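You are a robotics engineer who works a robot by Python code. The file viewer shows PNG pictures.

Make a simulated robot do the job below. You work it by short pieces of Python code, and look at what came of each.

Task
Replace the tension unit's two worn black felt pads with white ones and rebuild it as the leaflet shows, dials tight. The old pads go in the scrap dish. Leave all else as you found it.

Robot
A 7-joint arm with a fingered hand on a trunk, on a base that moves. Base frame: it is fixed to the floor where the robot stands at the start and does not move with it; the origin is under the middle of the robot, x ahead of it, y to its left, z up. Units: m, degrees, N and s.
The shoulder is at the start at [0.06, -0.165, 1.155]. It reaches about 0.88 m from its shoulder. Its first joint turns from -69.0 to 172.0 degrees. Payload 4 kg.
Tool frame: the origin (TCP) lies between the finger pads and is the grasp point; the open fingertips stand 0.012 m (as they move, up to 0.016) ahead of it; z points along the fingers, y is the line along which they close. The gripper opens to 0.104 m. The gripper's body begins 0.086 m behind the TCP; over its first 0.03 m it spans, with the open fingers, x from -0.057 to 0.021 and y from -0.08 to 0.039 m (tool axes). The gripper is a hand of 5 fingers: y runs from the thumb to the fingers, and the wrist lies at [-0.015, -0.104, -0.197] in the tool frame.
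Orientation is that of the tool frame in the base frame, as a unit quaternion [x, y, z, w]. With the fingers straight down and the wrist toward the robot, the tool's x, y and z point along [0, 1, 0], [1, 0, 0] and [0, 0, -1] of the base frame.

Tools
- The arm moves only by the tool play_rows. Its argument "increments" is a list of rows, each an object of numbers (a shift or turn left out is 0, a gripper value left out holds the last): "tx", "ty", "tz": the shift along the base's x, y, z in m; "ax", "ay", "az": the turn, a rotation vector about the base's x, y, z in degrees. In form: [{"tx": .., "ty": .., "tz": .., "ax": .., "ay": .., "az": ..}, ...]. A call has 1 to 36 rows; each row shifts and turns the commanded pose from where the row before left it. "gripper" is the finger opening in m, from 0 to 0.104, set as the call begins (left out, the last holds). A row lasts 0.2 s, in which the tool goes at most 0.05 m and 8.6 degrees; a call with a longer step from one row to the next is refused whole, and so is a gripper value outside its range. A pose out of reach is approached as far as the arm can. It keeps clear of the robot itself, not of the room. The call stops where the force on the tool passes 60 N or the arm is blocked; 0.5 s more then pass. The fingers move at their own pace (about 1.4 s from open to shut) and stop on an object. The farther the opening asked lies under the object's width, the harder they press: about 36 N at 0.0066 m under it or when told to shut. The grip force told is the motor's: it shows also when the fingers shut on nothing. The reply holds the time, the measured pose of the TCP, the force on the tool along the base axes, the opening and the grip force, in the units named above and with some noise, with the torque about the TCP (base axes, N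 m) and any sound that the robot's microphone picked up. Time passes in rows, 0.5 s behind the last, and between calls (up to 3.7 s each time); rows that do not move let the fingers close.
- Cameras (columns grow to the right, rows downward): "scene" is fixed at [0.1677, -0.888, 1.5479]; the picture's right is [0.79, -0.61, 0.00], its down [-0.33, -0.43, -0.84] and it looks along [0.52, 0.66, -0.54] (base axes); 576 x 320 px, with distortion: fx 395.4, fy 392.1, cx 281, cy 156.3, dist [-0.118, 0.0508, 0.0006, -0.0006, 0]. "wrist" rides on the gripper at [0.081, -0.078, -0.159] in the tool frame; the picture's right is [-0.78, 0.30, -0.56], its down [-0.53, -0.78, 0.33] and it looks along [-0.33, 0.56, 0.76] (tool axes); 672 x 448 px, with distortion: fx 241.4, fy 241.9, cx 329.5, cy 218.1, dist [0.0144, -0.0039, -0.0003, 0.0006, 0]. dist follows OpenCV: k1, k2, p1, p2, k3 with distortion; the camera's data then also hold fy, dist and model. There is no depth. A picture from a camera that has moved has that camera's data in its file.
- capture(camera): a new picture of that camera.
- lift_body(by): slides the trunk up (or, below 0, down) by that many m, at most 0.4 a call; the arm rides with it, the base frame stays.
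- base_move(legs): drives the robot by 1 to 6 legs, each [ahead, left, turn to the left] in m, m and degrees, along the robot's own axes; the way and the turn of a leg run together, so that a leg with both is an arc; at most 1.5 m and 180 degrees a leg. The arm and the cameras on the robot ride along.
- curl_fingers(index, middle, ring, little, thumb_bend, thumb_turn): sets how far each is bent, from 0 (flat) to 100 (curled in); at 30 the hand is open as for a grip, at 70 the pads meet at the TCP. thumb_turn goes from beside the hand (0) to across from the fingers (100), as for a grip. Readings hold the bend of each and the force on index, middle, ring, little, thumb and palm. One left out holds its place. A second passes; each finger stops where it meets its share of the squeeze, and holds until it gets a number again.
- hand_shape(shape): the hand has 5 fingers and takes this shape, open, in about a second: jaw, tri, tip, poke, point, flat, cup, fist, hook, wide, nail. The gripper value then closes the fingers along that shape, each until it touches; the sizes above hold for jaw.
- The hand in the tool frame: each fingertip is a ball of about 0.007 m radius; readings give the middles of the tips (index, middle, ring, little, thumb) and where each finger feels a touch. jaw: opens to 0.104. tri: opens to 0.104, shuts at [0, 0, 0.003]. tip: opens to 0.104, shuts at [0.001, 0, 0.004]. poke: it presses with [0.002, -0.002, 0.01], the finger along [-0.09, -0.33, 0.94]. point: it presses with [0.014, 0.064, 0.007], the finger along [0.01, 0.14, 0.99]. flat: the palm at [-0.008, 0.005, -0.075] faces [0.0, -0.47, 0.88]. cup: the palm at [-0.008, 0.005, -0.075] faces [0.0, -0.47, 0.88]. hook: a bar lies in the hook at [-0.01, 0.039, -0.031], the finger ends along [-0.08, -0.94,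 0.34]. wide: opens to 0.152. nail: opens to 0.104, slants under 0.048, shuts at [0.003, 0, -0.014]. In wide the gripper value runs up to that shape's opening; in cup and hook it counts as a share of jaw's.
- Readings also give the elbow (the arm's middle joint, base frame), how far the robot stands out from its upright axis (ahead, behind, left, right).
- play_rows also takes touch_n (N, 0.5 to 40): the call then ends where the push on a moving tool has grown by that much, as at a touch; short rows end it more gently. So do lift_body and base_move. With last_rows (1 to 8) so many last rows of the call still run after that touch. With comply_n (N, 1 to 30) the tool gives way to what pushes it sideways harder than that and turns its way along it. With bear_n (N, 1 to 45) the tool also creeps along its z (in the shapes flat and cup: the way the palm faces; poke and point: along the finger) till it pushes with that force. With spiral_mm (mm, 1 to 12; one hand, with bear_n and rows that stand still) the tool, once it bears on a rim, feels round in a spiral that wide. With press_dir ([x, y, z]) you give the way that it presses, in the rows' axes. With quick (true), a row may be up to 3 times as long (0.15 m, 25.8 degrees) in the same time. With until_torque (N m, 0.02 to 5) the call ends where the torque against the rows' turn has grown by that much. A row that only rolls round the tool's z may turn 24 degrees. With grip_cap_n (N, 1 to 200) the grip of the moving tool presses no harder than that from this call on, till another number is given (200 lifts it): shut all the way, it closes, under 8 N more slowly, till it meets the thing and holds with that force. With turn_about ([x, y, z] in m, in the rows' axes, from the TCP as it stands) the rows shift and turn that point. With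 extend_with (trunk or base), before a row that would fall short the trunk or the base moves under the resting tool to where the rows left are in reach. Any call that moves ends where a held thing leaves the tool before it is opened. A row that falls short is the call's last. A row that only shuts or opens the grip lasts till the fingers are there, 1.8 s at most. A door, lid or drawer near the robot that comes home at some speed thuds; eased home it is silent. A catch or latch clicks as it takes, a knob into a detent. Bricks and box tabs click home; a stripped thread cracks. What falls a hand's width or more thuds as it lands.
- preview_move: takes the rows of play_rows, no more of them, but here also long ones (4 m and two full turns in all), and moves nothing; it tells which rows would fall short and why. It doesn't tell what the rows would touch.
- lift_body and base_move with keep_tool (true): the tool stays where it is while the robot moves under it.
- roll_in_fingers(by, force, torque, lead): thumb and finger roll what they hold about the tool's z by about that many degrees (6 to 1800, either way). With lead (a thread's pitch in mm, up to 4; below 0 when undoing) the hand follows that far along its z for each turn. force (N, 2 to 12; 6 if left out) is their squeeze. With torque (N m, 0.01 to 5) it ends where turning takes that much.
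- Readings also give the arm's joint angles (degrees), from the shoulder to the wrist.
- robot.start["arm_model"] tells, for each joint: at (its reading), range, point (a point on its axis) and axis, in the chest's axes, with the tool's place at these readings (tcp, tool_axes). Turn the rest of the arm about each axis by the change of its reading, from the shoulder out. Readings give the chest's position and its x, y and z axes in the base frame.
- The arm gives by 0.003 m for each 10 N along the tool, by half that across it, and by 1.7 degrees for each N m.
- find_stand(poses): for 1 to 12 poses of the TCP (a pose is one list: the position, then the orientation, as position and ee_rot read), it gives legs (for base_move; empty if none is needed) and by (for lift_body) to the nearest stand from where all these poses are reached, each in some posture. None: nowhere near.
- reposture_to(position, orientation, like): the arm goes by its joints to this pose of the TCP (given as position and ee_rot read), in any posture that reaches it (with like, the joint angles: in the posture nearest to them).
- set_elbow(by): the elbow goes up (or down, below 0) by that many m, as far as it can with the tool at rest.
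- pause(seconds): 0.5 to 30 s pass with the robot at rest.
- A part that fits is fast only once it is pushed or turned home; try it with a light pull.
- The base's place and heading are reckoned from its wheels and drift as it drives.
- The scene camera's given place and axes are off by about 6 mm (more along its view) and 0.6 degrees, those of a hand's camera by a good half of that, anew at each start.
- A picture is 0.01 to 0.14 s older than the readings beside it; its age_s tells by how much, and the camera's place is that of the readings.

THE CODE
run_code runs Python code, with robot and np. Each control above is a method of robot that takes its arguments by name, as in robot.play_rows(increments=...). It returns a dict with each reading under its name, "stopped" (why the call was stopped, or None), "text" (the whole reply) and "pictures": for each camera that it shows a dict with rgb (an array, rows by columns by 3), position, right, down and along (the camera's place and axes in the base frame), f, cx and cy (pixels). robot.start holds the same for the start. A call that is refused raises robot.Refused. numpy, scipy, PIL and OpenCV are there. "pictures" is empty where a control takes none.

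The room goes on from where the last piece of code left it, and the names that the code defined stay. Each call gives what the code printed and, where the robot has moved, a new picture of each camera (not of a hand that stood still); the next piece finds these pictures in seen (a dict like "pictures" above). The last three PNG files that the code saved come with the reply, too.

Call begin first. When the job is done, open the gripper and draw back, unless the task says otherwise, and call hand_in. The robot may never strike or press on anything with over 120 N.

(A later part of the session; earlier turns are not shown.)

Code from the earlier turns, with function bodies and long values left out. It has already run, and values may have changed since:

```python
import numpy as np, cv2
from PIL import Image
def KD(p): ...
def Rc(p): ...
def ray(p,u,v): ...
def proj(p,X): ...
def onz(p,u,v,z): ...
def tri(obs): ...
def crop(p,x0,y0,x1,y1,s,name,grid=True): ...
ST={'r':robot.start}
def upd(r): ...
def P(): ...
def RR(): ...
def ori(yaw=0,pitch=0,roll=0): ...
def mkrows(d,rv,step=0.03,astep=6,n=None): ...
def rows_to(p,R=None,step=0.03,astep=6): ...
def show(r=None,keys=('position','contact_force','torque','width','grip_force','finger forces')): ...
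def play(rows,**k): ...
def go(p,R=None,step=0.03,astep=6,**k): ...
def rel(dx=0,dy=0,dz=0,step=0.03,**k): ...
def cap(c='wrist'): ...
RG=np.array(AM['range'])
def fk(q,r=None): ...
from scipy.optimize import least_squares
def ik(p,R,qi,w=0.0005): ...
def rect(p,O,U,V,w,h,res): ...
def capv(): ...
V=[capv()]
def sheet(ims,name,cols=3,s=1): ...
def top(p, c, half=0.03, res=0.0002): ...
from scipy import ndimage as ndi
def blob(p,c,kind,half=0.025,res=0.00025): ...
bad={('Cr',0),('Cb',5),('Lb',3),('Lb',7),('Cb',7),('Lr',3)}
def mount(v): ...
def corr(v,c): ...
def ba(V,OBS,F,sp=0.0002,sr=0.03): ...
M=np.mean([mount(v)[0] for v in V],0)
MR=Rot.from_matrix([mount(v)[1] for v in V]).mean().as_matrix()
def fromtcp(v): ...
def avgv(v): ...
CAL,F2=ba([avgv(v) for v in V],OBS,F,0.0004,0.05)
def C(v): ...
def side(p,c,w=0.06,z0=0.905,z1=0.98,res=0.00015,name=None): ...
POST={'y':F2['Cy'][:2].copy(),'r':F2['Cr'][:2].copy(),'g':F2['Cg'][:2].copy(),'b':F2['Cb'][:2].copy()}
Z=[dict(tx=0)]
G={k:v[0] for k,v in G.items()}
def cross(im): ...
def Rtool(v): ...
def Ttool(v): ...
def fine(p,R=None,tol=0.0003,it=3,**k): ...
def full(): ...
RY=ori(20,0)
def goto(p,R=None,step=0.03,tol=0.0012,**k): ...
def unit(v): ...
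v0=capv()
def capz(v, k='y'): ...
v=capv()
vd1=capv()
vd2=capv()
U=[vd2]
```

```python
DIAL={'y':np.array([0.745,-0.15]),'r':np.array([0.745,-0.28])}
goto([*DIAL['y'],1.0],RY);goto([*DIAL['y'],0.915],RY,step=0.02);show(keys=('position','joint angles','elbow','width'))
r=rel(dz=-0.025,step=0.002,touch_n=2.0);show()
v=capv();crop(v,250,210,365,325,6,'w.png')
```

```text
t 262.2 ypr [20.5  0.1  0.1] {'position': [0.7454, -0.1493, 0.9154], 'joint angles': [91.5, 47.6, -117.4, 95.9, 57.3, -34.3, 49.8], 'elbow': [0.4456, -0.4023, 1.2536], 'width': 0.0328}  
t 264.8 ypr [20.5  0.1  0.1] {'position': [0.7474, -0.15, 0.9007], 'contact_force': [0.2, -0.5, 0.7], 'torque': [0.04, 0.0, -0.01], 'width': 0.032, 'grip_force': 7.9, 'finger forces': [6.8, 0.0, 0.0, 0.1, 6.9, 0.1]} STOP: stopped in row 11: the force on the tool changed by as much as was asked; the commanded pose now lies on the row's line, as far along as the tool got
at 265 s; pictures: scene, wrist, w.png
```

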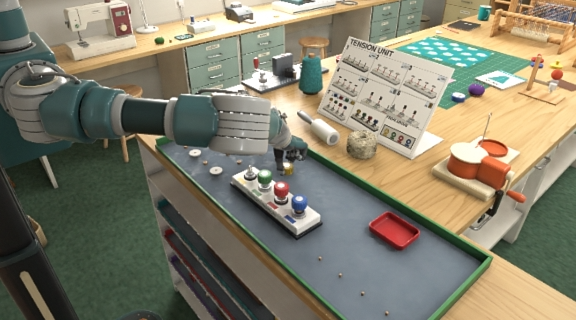

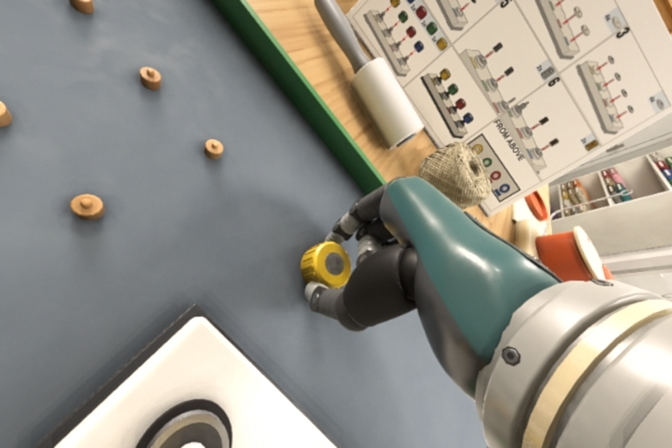

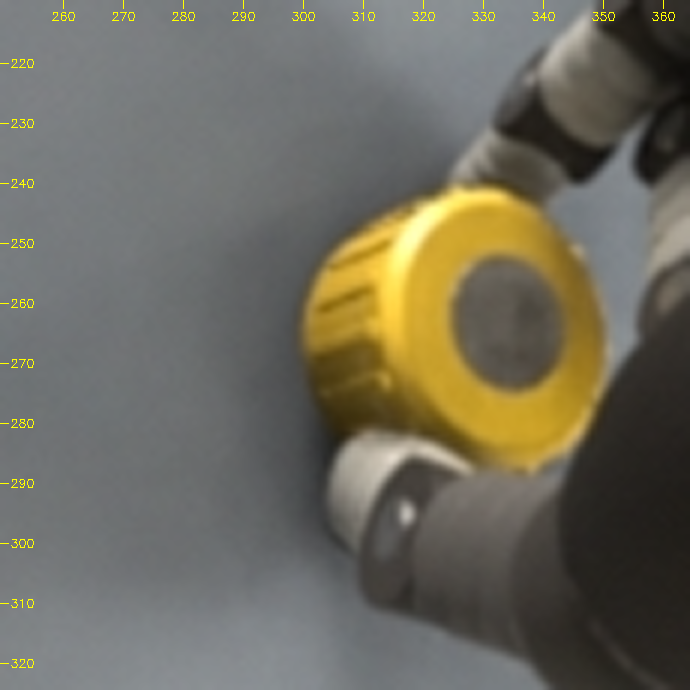

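```python
play(Z*5,gripper=0.05);show()
rel(dz=0.03,step=0.01);vy=capv();rel(dz=0.10)
go([0.66,-0.50,1.03],RY);go([0.62,-0.53,0.95],RY);play(Z);show(keys=('position','joint angles','elbow','width'));Q=[capv()]
go([0.62,-0.56,0.95],ori(-15,5));play(Z);show(keys=('position','joint angles','elbow','width'));Q.append(capv())
sheet([vy['rgb']]+[q['rgb'] for q in Q],'v.png',cols=3)
crop(Q[0],130,170,330,370,6,'w.png')
```

```text
t 266.8 ypr [20.5  0.1  0.1] {'position': [0.7459, -0.1508, 0.8998], 'contact_force': [-0.4, -0.3, -0.5], 'torque': [-0.03, 0.01, -0.01], 'width': 0.0508, 'grip_force': 0.1, 'finger forces': [0.0, 0.1, 0.0, 0.0, 0.0, 0.1]}  
t 274.3 ypr [19.8 -0.1 -0.2] {'position': [0.6206, -0.5284, 0.9513], 'joint angles': [88.9, 89.5, -107.0, 80.5, 118.7, -41.5, -43.8], 'elbow': [0.228, -0.5032, 1.2482], 'width': 0.0504}  
t 276.9 ypr [-14.7  -5.3  -0. ] {'position': [0.6215, -0.5615, 0.9516], 'joint angles': [84.6, 94.4, -104.8, 91.3, 72.7, -29.1, 24.1], 'elbow': [0.2022, -0.5061, 1.2477], 'width': 0.0504}
at 277 s; pictures: scene, wrist, w.png
```

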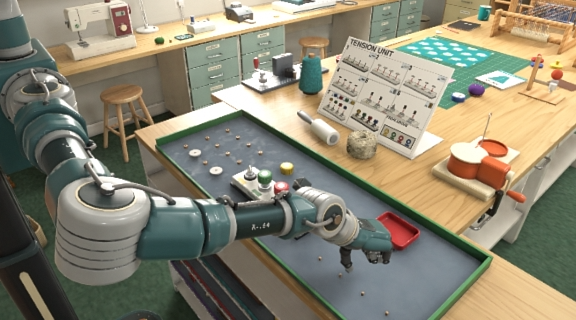

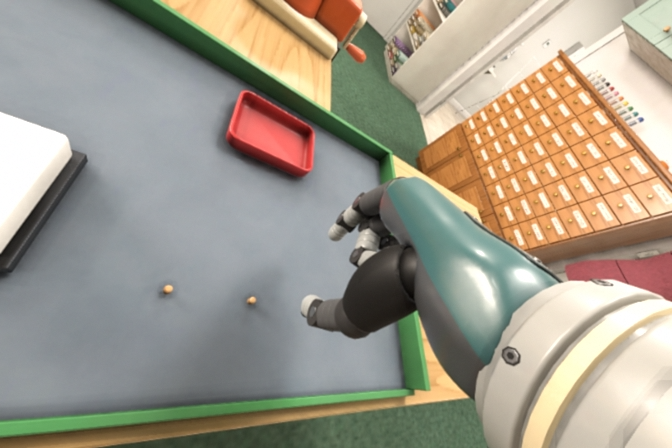

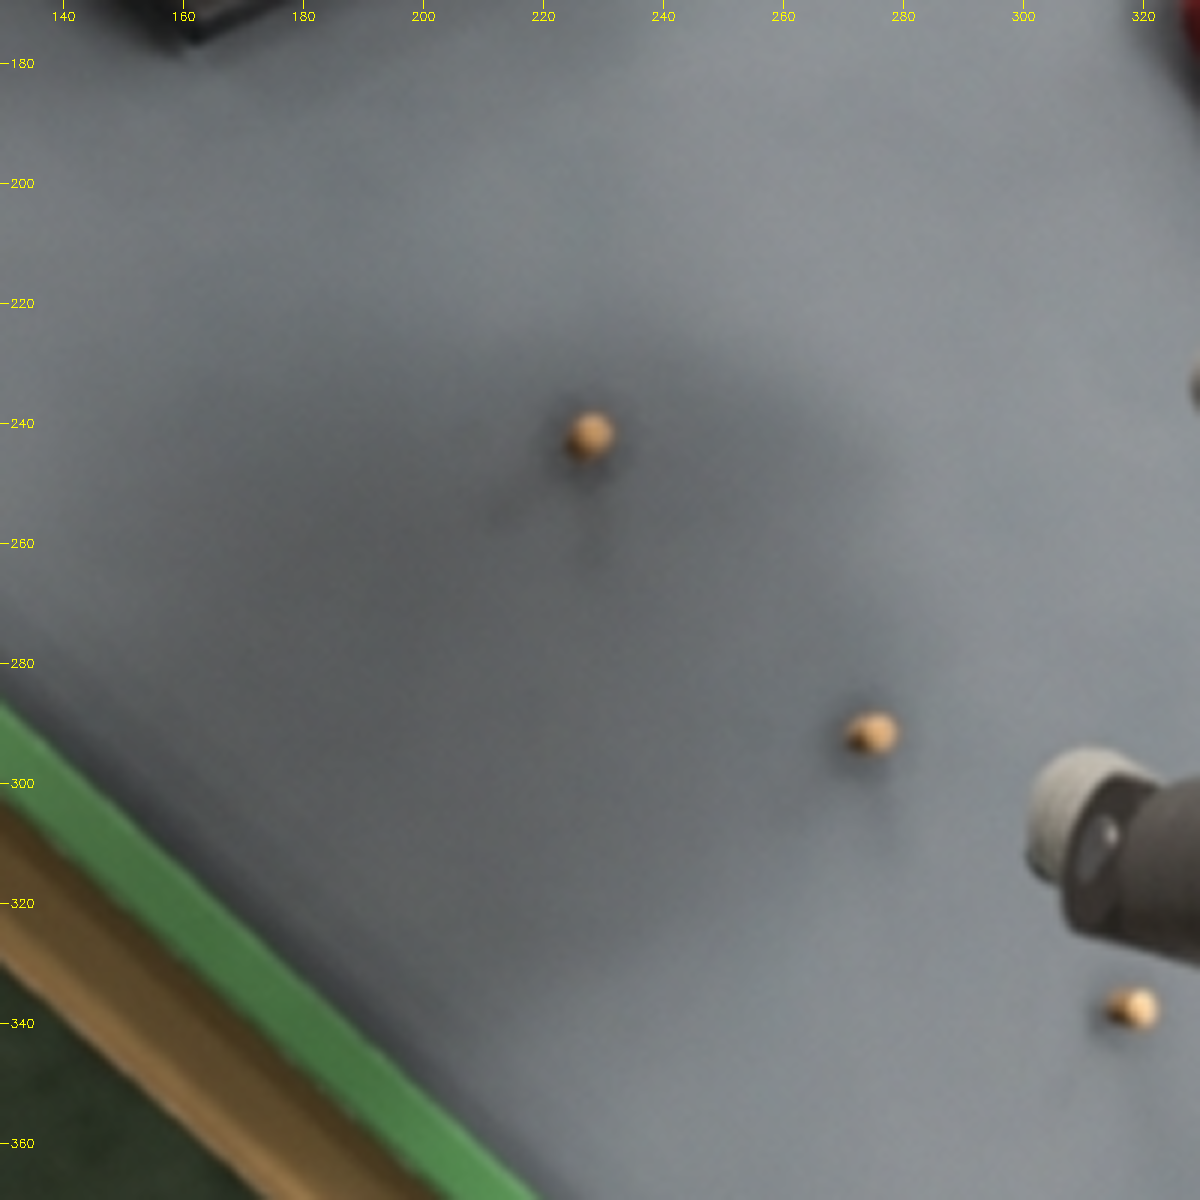

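```python
G['s0'],e=tri([(C(Q[0]),228,241.5),(C(Q[1]),168.8,288.3)]);print(G['s0'],e)
G['s1'],e=tri([(C(Q[0]),275.5,291.5),(C(Q[1]),252.8,299.8)]);print(G['s1'],e)
def padblob(p,c,half=0.025,res=0.00025):
    im=top(p,c,half,res).astype(float);n=im.shape[0]//2
    if (im.sum(2)==0)[n-25:n+25,n-25:n+25].any(): return None
    g=im[...,2];w=np.median(g[n-40:n+40,n-40:n+40])
    if w<150: return None
    m=ndi.binary_fill_holes(g<w*0.75) if False else (g<w*0.8)
    m[:n-25]=0;m[n+25:]=0;m[:,:n-25]=0;m[:,n+25:]=0;m=ndi.binary_fill_holes(m)
    a=m.sum()*res*res*1e6
    if not(25<a<60): return None
    y,x=ndi.center_of_mass(m);X=np.array(c)+np.array([half-y*res,half-x*res,0]);return proj(p,X)[0],a
VA=V+U
FF={k:F2[k] for k in ('Ly','Lg','Lr','Cg','Cr','Cb')};FF['W1']=G['W1'];FF['W2']=G['W2']
OB=[]
for k in FF:
    for i,v in enumerate(VA):
        if (k,i) in bad: continue
        b=padblob(C(v),FF[k]) if k[0]=='W' else blob(C(v),FF[k],k[0])
        if b is not None and np.linalg.norm(b[0]-proj(C(v),FF[k])[0])<4: OB.append((k,i,b[0]))
print(len(OB),{k:sum(o[0]==k for o in OB) for k in FF})
CAL2,F3=ba([avgv(v) for v in VA],OB,FF,0.0004,0.05)
```

```text
[ 0.5959 -0.4636  0.892 ] [0.0008, 0.0008]
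[ 0.5976 -0.5256  0.8922] [0.0007, 0.0007]
85 {'Ly': 12, 'Lg': 9, 'Lr': 10, 'Cg': 13, 'Cr': 11, 'Cb': 7, 'W1': 12, 'W2': 11}
rms px 0.10906649315328214 c [-1.3966 -1.6235 -1.3848] [-0.1055  0.2072 -0.3224] sd [0.6519 0.5561 0.7436] [0.0782 0.0701 0.0656]
[[-0.18  0.18 -0.12 -0.01 -0.01  0.  ]
 [-0.2  -0.2   0.24  0.02 -0.01 -0.01]
 [-0.3   0.02 -0.13 -0.01 -0.01  0.02]
 [ 0.24 -0.05  0.08  0.    0.01 -0.01]
 [-0.01  0.12 -0.01 -0.01  0.    0.  ]
 [ 0.45  0.05  0.06  0.01  0.01 -0.03]
 [-0.97  0.11 -0.27 -0.01 -0.03  0.01]
 [ 0.27 -0.07  0.55 -0.01  0.04  0.02]
 [ 0.34 -0.32 -0.09  0.02  0.01  0.  ]
 [ 0.06  0.01  0.12 -0.01  0.01  0.01]
 [-0.14  0.22 -0.19 -0.01 -0.02 -0.01]
 [-0.27 -0.43 -0.    0.02 -0.02  0.01]
 [ 0.06  0.14 -0.22  0.   -0.01 -0.03]
 [ 0.01 -0.04 -0.07  0.02 -0.01  0.  ]
 [ 0.25  0.23 -0.09 -0.    0.01 -0.04]
 [ 0.16 -0.44  0.    0.01  0.02  0.01]
 [-0.13  0.13 -0.29 -0.02  0.01  0.02]
 [ 0.14 -0.11  0.46 -0.    0.02  0.  ]
 [-0.18  0.17  0.28 -0.01 -0.   -0.02]]
Ly [ 0.5969 -0.149   0.9197] [0.2047 0.1924 1.0985]
Lg [ 0.5992 -0.2147  0.9191] [0.2184 0.1852 1.1679]
Lr [ 0.6015 -0.2808  0.9196] [0.2483 0.2463 1.1422]
Cg [ 0.6271 -0.214   0.9685] [0.1797 0.1644 1.0772]
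Cr [ 0.6294 -0.2801  0.9684] [0.2262 0.2159 1.0791]
Cb [ 0.6316 -0.346   0.9685] [0.2982 0.3715 1.111 ]
W1 [ 0.5807 -0.0334  0.8979] [0.2695 0.2758 1.1174]
W2 [0.5764 0.0904 0.8984] [0.4042 0.4859 1.1549]
at 277 s; pictures: none, as the robot has not moved
```

```python
CAL=CAL2
POST={'y':np.array([0.6249,-0.1480]),'g':F3['Cg'][:2],'r':F3['Cr'][:2],'b':F3['Cb'][:2]}
G['s0'],e=tri([(C(Q[0]),228,241.5),(C(Q[1]),168.8,288.3)]);print(G['s0'],e)
G['s1'],e=tri([(C(Q[0]),275.5,291.5),(C(Q[1]),252.8,299.8)]);print(G['s1'],e)
rel(dz=0.09);go([0.66,-0.2,1.05],RY)
play(Z*2,gripper=0.028)
Y=[]
for p,R in [([0.60,-0.10,1.0],ori(-10,10,-35)),([0.665,-0.075,0.97],ori(-25,15,-40))]:
    q,e,el=ik(np.array(p),R,np.array(ST['r']['joint angles']));print(np.round(q),e,el,np.array(p)+R.apply(M),fk(q)[2][5])
    print(robot.preview_move(increments=rows_to(p,R))['text'])
```

```text
[ 0.5953 -0.4641  0.894 ] [0.0008, 0.0008]
[ 0.5972 -0.5256  0.8943] [0.0007, 0.0007]
[ 110.   12. -131.  122.   61. -100.  113.] 0.00010157461800306725 [ 0.5252 -0.218   1.3583] [0.5377 0.0716 1.0684] [0.4871 0.0223 1.1494]
every row is in reach
fingertips at the last pose, as now bent (base frame): [[0.621, -0.105, 1.002], [0.593, -0.079, 1.045], [0.586, -0.086, 1.06], [0.582, -0.091, 1.072], [0.581, -0.099, 0.997]]
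[ 100.    1. -130.   93.   67. -106.  109.] 0.00011697229607527555 [ 0.5417 -0.1542  1.3019] [0.6502 0.1137 1.0166] [0.5846 0.0897 1.0982]
every row is in reach
fingertips at the last pose, as now bent (base frame): [[0.684, -0.085, 0.974], [0.663, -0.048, 1.012], [0.653, -0.051, 1.027], [0.648, -0.053, 1.039], [0.647, -0.069, 0.965]]
at 283 s; pictures: scene, wrist
```

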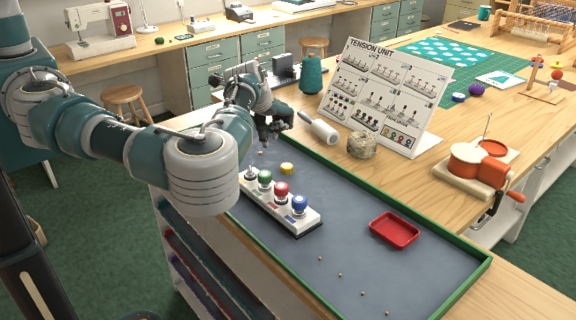

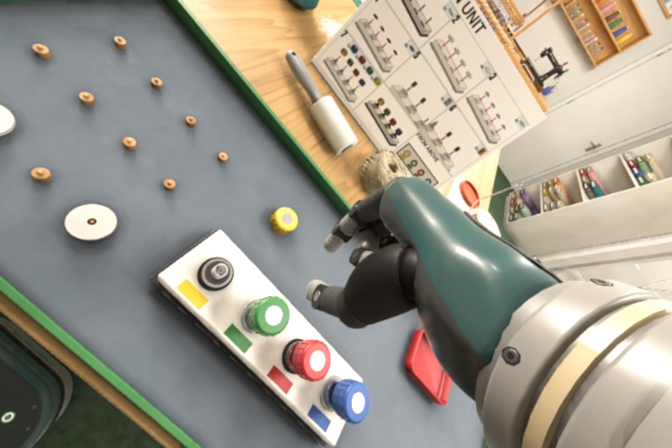

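```python
hp=np.array([[x,y,z] for x in (-0.058,0.024) for y in (-0.068,0.0,0.055) for z in (-0.129,-0.08,-0.04)]+[[0,0.03,0.012],[0,-0.03,0.012],[0,0.055,-0.02],[0,-0.05,-0.02]])
def clear(p,R,m=0.02):
    pts=[(p+R.apply(h),0) for h in hp]+[(p+R.apply(M),0.04),(p+R.apply([-0.015,-0.104,-0.197]),0.07)]
    for X,rad in pts:
        fl=0.915
        if 0.57-rad<X[0]<0.68+rad and -0.40-rad<X[1]<-0.10+rad: fl=0.97
        if X[2]-rad<fl+m: return False
    return True
def findview(T,n=30000,seed=0,el_w=1.0):
    rng=np.random.default_rng(seed);res=[]
    for i in range(n):
        a=(rng.uniform(-30,70),rng.uniform(0,50),rng.uniform(-50,0));R=ori(*a)
        u,vv=rng.uniform(60,290),rng.uniform(60,400);d=rng.uniform(0.10,0.2)
        dc=np.array([(u-329.5)/241.4,(vv-218)/241.9,1]);dc/=np.linalg.norm(dc);dw=R.apply(MR@dc)
        el=np.degrees(np.arcsin(-dw[2]))
        if el>35: continue
        cam=T-d*dw;p=cam-R.apply(M)
        if not clear(p,R): continue
        res.append((el*el_w+d*250,p,a,el,d,(u,vv),cam))
    res.sort(key=lambda t:t[0]);out=[]
    for t in res[:60]:
        q,e,elb=ik(t[1],ori(*t[2]),np.array(ST['r']['joint angles']))
        if e<0.002 and np.min(np.minimum(q-RG[:,0],RG[:,1]-q))>8 and elb[2]>1.1:
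            out.append(t);print(t[1],np.round(t[2]),round(t[3]),round(t[4],3),np.round(t[5]),t[6],np.round(q))
            if len(out)>5:break
    return out
o=findview(np.array([*POST['y'],0.93]))
```

```text
at 283 s; pictures: none, as the robot has not moved
```

```python
p,R=np.array([0.70,-0.14,0.99]),ori(-10,20,-40)
print(clear(p,R,0.0),p+R.apply(M),[ (p+R.apply(h))[2].round(3) for h in hp[-4:]],min((p+R.apply(h))[2] for h in hp))
w=dict(V[0]);w['position']=p+R.apply(M);w['right'],w['down'],w['along']=(R.as_matrix()@MR).T;print(proj(w,[*POST['y'],0.93]))
print(robot.preview_move(increments=rows_to(p,R))['text'])
```

```text
True [0.6332 0.0391 1.0283] [np.float64(0.992), np.float64(0.971), np.float64(1.023), np.float64(0.987)] 0.9711012399755145
[[254.1344 383.6039]]
every row is in reach
fingertips at the last pose, as now bent (base frame): [[0.72, -0.146, 0.995], [0.687, -0.114, 1.03], [0.677, -0.12, 1.044], [0.671, -0.123, 1.056], [0.681, -0.139, 0.983]]
at 283 s; pictures: scene, wrist
```

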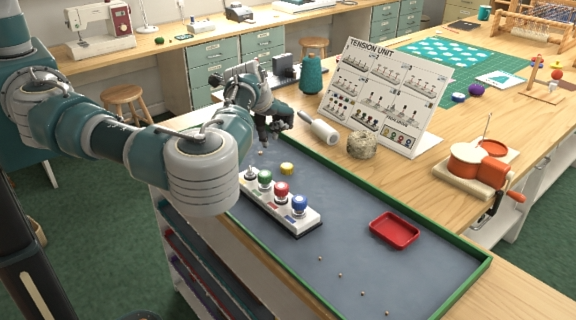

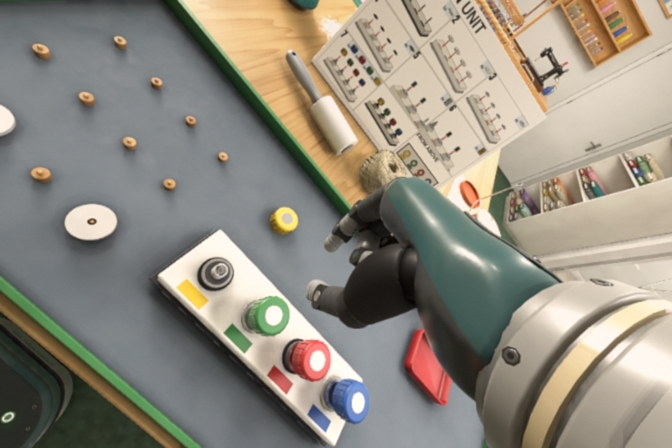

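```python
RV=ori(-10,18,-42);PV=np.array([0.705,-0.16,0.985])
go(PV+[0,0,0.06],RV);go(PV,RV,step=0.015,touch_n=6);play(Z);show(keys=('position','joint angles','elbow'))
v=capv();Y.append(v);print(v['position'])
Image.fromarray(side(C(v),POST['y'],w=0.07,z0=0.895,z1=0.97,res=0.00008)).save('w.png')
```

```text
t 289.7 ypr [ -9.9 -17.9 -41.9] {'position': [0.7064, -0.1583, 0.9852], 'joint angles': [82.9, 28.1, -108.8, 105.1, 23.0, -112.6, 80.7], 'elbow': [0.5075, -0.3082, 1.2144]}  
[0.6415 0.0229 1.0218]
at 290 s; pictures: scene, wrist, w.png
```

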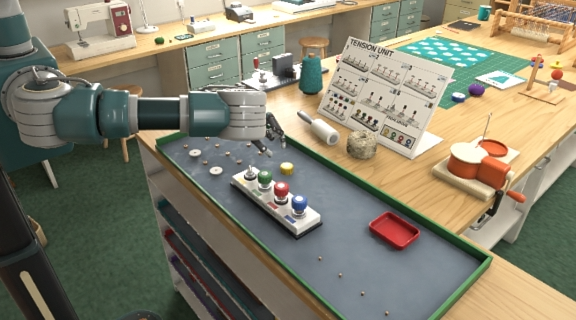

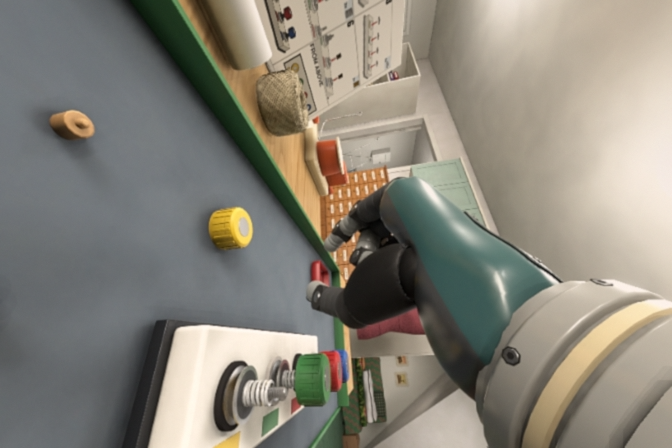

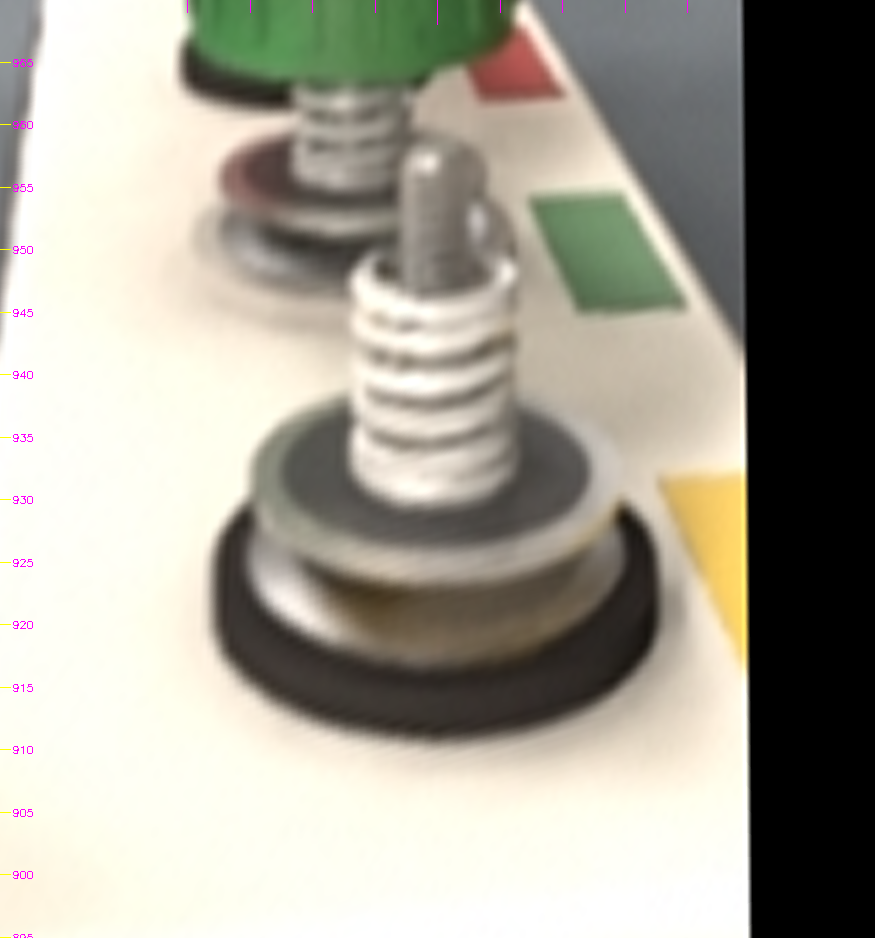

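```python
def circ(c,r,n=72,R=np.eye(3)):
    a=np.linspace(0,2*np.pi,n+1);return np.array(c)+(np.c_[np.cos(a),np.sin(a),0*a]*r)@R.T
def overlay(w,curves,c,half=40,s=12,name=None,dots=True):
    u=proj(w,c)[0];x0=int(max(0,u[0]-half));y0=int(max(0,u[1]-half))
    im=crop(w,x0,y0,x0+2*half,y0+2*half,s,None,grid=False)
    cols=[(255,0,0),(0,255,0),(0,128,255),(255,0,255),(0,255,255),(255,160,0)]
    for i,cv_ in enumerate(curves):
        for q in (proj(w,cv_)-[x0,y0]+0.5)*s: cv2.circle(im,(int(q[0]),int(q[1])),1,cols[i%6],-1)
    if name: Image.fromarray(im).save(name)
    return im
def lab(k):
    a=np.array([0.0345,-0.9994,0]);b=np.array([0.9994,0.0345,0]);c=F3[k]
    cs=[c+a*sx*0.016+b*sy*0.006 for sx,sy in ((1,1),(1,-1),(-1,-1),(-1,1),(1,1))]
    return np.vstack([np.linspace(cs[i],cs[i+1],12) for i in range(4)])
c=POST['y']
cur=[circ([*c,0.9196],0.018),circ([*c,0.9236],0.018),circ([*c,0.9236],0.015),circ([*c,0.9316],0.015),circ([*c,0.9476],0.0068),lab('Ly'),lab('Lg'),circ([*c,0.955],0.0025,12)]
sheet([overlay(C(v),cur,[*c,0.93],50,8),overlay(C(U[3]),cur,[*c,0.93],25,16)],'w.png',cols=2)
```

```text
at 290 s; pictures: w.png
```

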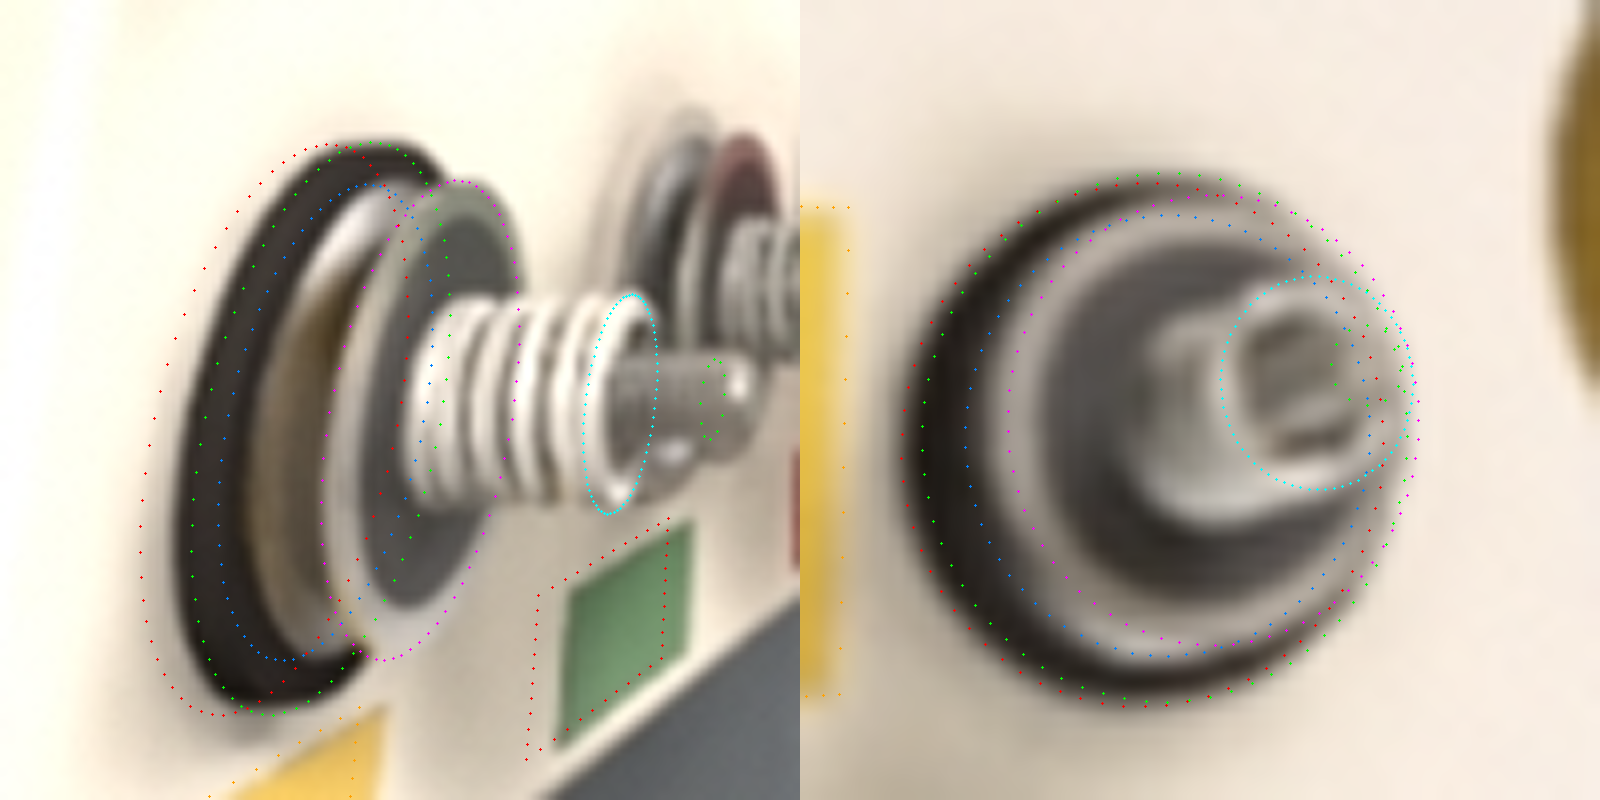

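```python
for p,R in [([0.68,-0.20,1.02],ori(-5,12,-35)),([0.66,-0.16,1.03],ori(10,40,-10)),([0.66,-0.2,1.04],ori(35,40,0))]:
    t=robot.preview_move(increments=rows_to(p,R))['text']
    if not t.startswith('every') or not clear(np.array(p),R,0.01): print('skip',p,t[:150]);continue
    go(p,R,step=0.02);play(Z);show(keys=('position','joint angles','elbow'));Y.append(capv())
VA=V+U+Y
def getobs(VA,FF,gate=5):
    OB=[]
    for k in FF:
        for i,v in enumerate(VA):
            if (k,i) in bad: continue
            b=padblob(C(v),FF[k]) if k[0]=='W' else blob(C(v),FF[k],k[0])
            if b is not None and np.linalg.norm(b[0]-proj(C(v),FF[k])[0])<gate: OB.append((k,i,b[0]))
    return OB
OB=getobs(VA,F3);print([(k,i) for k,i,_ in OB if i>=len(V+U)])
sheet([cross(top(C(v),F3[k],0.025,0.00025)) for v in Y for k in F3],'v.png',cols=len(F3))
```

```text
t 292.9 ypr [ -5.3 -12.2 -35.2] {'position': [0.6795, -0.2007, 1.0211], 'joint angles': [87.8, 43.7, -104.9, 119.7, 27.0, -104.0, 74.2], 'elbow': [0.4658, -0.3849, 1.2411]}  
t 295.2 ypr [ 10.3 -39.7 -10. ] {'position': [0.6585, -0.1601, 1.0288], 'joint angles': [77.7, 64.9, -110.8, 135.4, -19.9, -71.4, 96.7], 'elbow': [0.3622, -0.4643, 1.2197]}  
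t 298.0 ypr [ 34.4 -40.4   0.4] {'position': [0.6617, -0.2006, 1.0401], 'joint angles': [71.9, 84.9, -95.6, 120.9, -71.6, -7.8, 148.8], 'elbow': [0.2538, -0.5, 1.2307]}  
[('Ly', 20), ('Ly', 22), ('Lg', 20), ('Lr', 20), ('Cg', 20), ('Cg', 21), ('Cg', 22), ('Cr', 20), ('Cr', 21), ('W1', 22)]
at 298 s; pictures: scene, wrist, v.png
```

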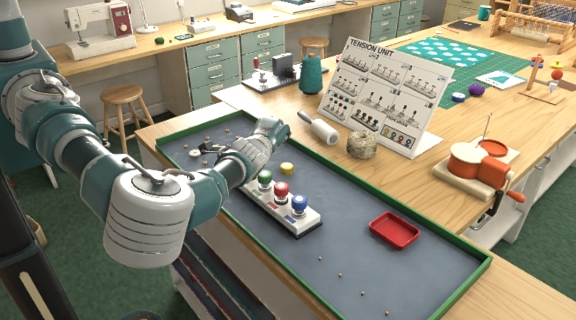

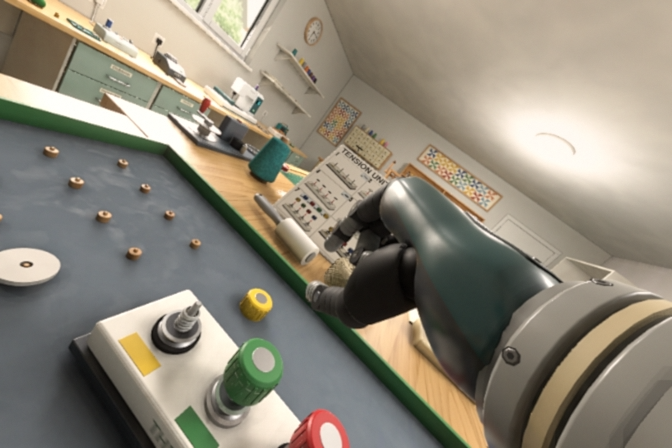

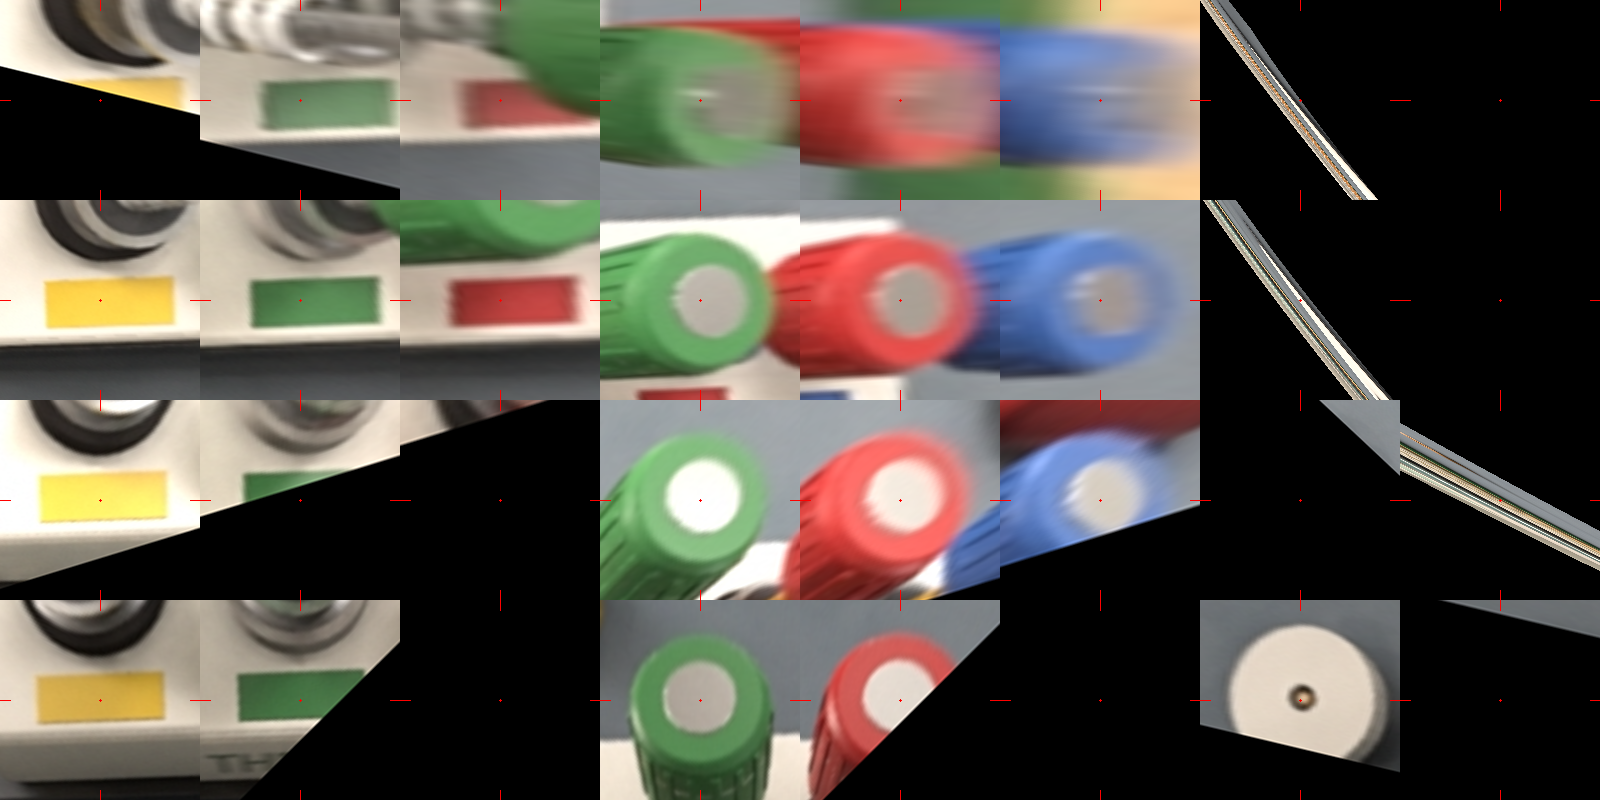

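```python
def patchpt(v,k,x,y): return proj(C(v),F3[k]+np.array([0.025-y*0.00025,0.025-x*0.00025,0]))[0]
OB+= [('Lg',19,patchpt(Y[0],'Lg',128,105)),('Ly',21,patchpt(Y[2],'Ly',103,96.5))]
CAL3,F4=ba([avgv(v) for v in VA],OB,F3,0.0004,0.05)
CAL=CAL3;F3=F4
POST={'g':F3['Cg'][:2],'r':F3['Cr'][:2],'b':F3['Cb'][:2]};POST['y']=POST['g']+(POST['g']-POST['b'])/2;print(POST)
c=POST['y'];zb=np.mean([F3[k][2] for k in ('Ly','Lg','Lr')]);print(zb)
cur=[circ([*c,zb],0.018),circ([*c,zb+0.003],0.018),circ([*c,zb+0.003],0.015),circ([*c,zb+0.011],0.015),circ([*c,zb+0.027],0.0068),lab('Ly'),lab('Lg'),circ([*c,zb+0.035],0.0025,12)]
sheet([overlay(C(w),cur,[*c,0.93],h,400/h) for w,h in ((Y[0],50),(Y[1],40),(Y[2],50),(Y[3],40))],'w.png',cols=2)
```

```text
rms px 0.11505660556850897 c [-0.5539 -2.506  -2.2915] [-0.1967  0.2122 -0.2745] sd [0.4017 0.3959 0.4292] [0.0719 0.0657 0.0607]
[[-0.08  0.15  0.02 -0.01 -0.   -0.  ]
 [-0.35 -0.06  0.12  0.01 -0.02 -0.01]
 [-0.25  0.12 -0.13 -0.01 -0.01  0.01]
 [ 0.48 -0.06  0.11  0.01  0.02 -0.01]
 [-0.11  0.41 -0.08 -0.03 -0.01 -0.  ]
 [ 0.36  0.06  0.05  0.01  0.   -0.03]
 [-0.94 -0.06 -0.09 -0.   -0.03  0.01]
 [ 0.57  0.05  0.68 -0.01  0.05 -0.  ]
 [ 0.55 -0.24 -0.17  0.01  0.02  0.  ]
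 [ 0.14  0.13  0.17 -0.01  0.02  0.  ]
 [-0.08  0.38 -0.14 -0.01 -0.01 -0.02]
 [-0.11 -0.4   0.09  0.03 -0.01  0.01]
 [ 0.15  0.24 -0.31 -0.   -0.01 -0.03]
 [ 0.05 -0.05 -0.11  0.02 -0.01  0.01]
 [ 0.28  0.21 -0.09 -0.    0.01 -0.03]
 [ 0.17 -0.43 -0.01  0.01  0.01  0.01]
 [-0.14  0.14 -0.31 -0.02  0.01  0.02]
 [ 0.18 -0.05  0.34 -0.    0.02 -0.  ]
 [-0.12  0.27  0.26 -0.01 -0.01 -0.02]
 [-0.59 -0.04 -0.05 -0.   -0.02  0.02]
 [-0.37 -0.29 -0.12 -0.   -0.01  0.02]
 [-0.04 -0.23  0.1   0.01  0.    0.  ]
 [ 0.01 -0.43 -0.05  0.01  0.    0.03]]
Ly [ 0.5969 -0.1491  0.9215] [0.188  0.1772 0.5188]
Lg [ 0.599  -0.2147  0.9215] [0.1908 0.177  0.5801]
Lr [ 0.6012 -0.2806  0.9215] [0.2279 0.2293 0.6255]
Cg [ 0.627  -0.214   0.9701] [0.1738 0.1566 0.5346]
Cr [ 0.6292 -0.28    0.9701] [0.2113 0.2057 0.5557]
Cb [ 0.6313 -0.3458  0.9702] [0.2776 0.3576 0.6217]
W1 [ 0.5808 -0.0335  0.8994] [0.2539 0.2701 0.5939]
W2 [0.5767 0.0903 0.8998] [0.3741 0.4683 0.69  ]
{'g': array([ 0.627, -0.214]), 'r': array([ 0.6292, -0.28  ]), 'b': array([ 0.6313, -0.3458]), 'y': array([ 0.6249, -0.1481])}
0.9214995871855797
at 298 s; pictures: w.png
```

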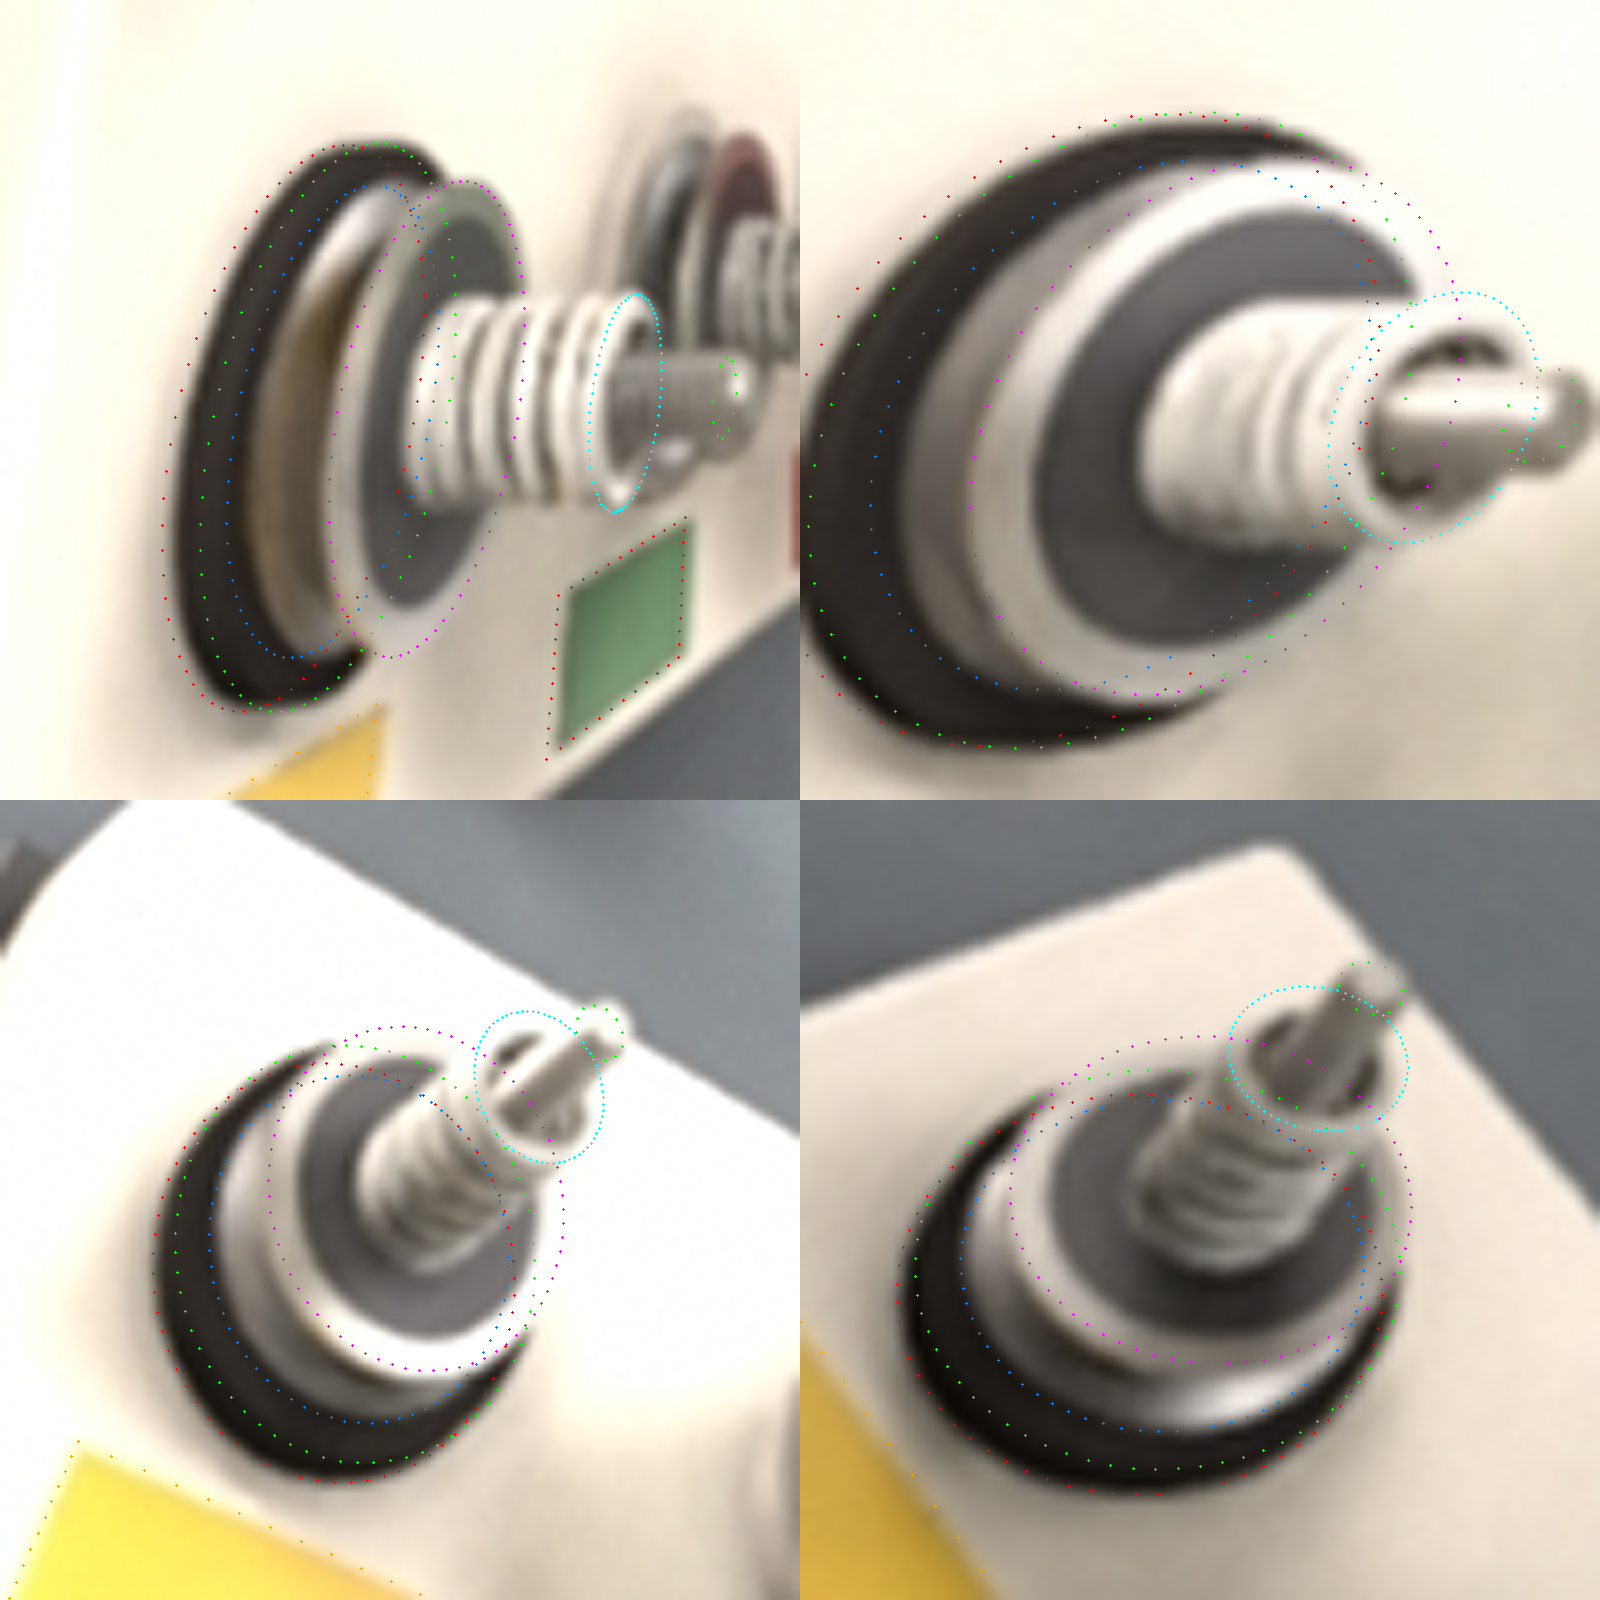

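```python
ZB=zb
FEAT=dict(F3)
def loc(v,verbose=False):
    w=C(v);ob=[]
    for k,X in FEAT.items():
        b=padblob(w,X) if k[0]=='W' else blob(w,X,k[0])
        if b is not None and np.linalg.norm(b[0]-proj(w,X)[0])<2.0: ob.append((k,X,b[0]))
    def f(e):
        ww=corr(w,e);return np.r_[np.ravel([(proj(ww,X)[0]-uv)/0.25 for k,X,uv in ob]),e[:3]/0.0004,e[3:]/np.radians(0.04)]
    e=least_squares(f,np.zeros(6),x_scale=0.001,loss='soft_l1').x if ob else np.zeros(6)
    ww=corr(w,e);ww['T']=Ttool(v)+(ww['position']-w['position']);ww['Rt']=Rtool(v);ww['n']=[k for k,_,_ in ob]
    if verbose: print('loc',ww['T'],ww['n'],(e[:3]*1000).round(2))
    return ww
def look(verbose=True): return loc(capv(),verbose)
def servo(xy,off=np.zeros(3),tol=0.0004,it=5,z=None,verbose=True):
    # bring tool point `off` over xy, measured by the located camera
    for i in range(it+1):
        w=look(False);X=w['T']+w['Rt']@off;d=np.r_[np.array(xy)-X[:2],0 if z is None else z-w['T'][2]]
        if verbose: print('  err mm',(d*1000).round(2),len(w['n']))
        if (np.linalg.norm(d[:2])<tol and abs(d[2])<max(tol,0.0005)) or i==it: return w
        r=play(mkrows(d*(0.7 if np.linalg.norm(d)<0.002 else 1),[0,0,0],0.01)+Z)
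go([0.65,-0.17,1.04],RY);goto([*POST['y'],0.975],RY);show(keys=('position','joint angles','elbow','fingertips','width'))
w=servo(POST['y'],tol=0.0007)
r=go([*(P()[:2]),0.9445],step=0.004,touch_n=2.5);show()
w=servo(POST['y'],tol=0.0007,z=0.9445)
overlay(w,[circ([*POST['y'],0.948],0.0068),circ([*POST['y'],0.932],0.015)],[*POST['y'],0.94],40,10,'w.png');
```

```text
t 303.6 ypr [20.1  0.1 -0.1] {'position': [0.6257, -0.1487, 0.9746], 'joint angles': [105.1, 61.1, -124.1, 125.4, 48.5, -46.3, 63.3], 'elbow': [0.3798, -0.4539, 1.292], 'fingertips': [[0.0007, 0.0214, 0.0045], [-0.0091, -0.0041, -0.0465], [-0.0254, -0.0063, -0.0555], [-0.0357, -0.0083, -0.0623], [0.0, -0.022, 0.0023]], 'width': 0.0257}  
  err mm [-0.38 -0.08  0.  ] 6
t 305.6 ypr [20.1  0.1 -0.1] {'position': [0.625, -0.1481, 0.945], 'contact_force': [0.1, -0.3, 0.1], 'torque': [-0.02, -0.02, -0.01], 'width': 0.0257, 'grip_force': 0.0, 'finger forces': [0.1, 0.1, 0.0, 0.1, 0.0, 0.1]}  
  err mm [-0.36 -0.43  0.24] 5
at 306 s; pictures: scene, wrist, w.png
```

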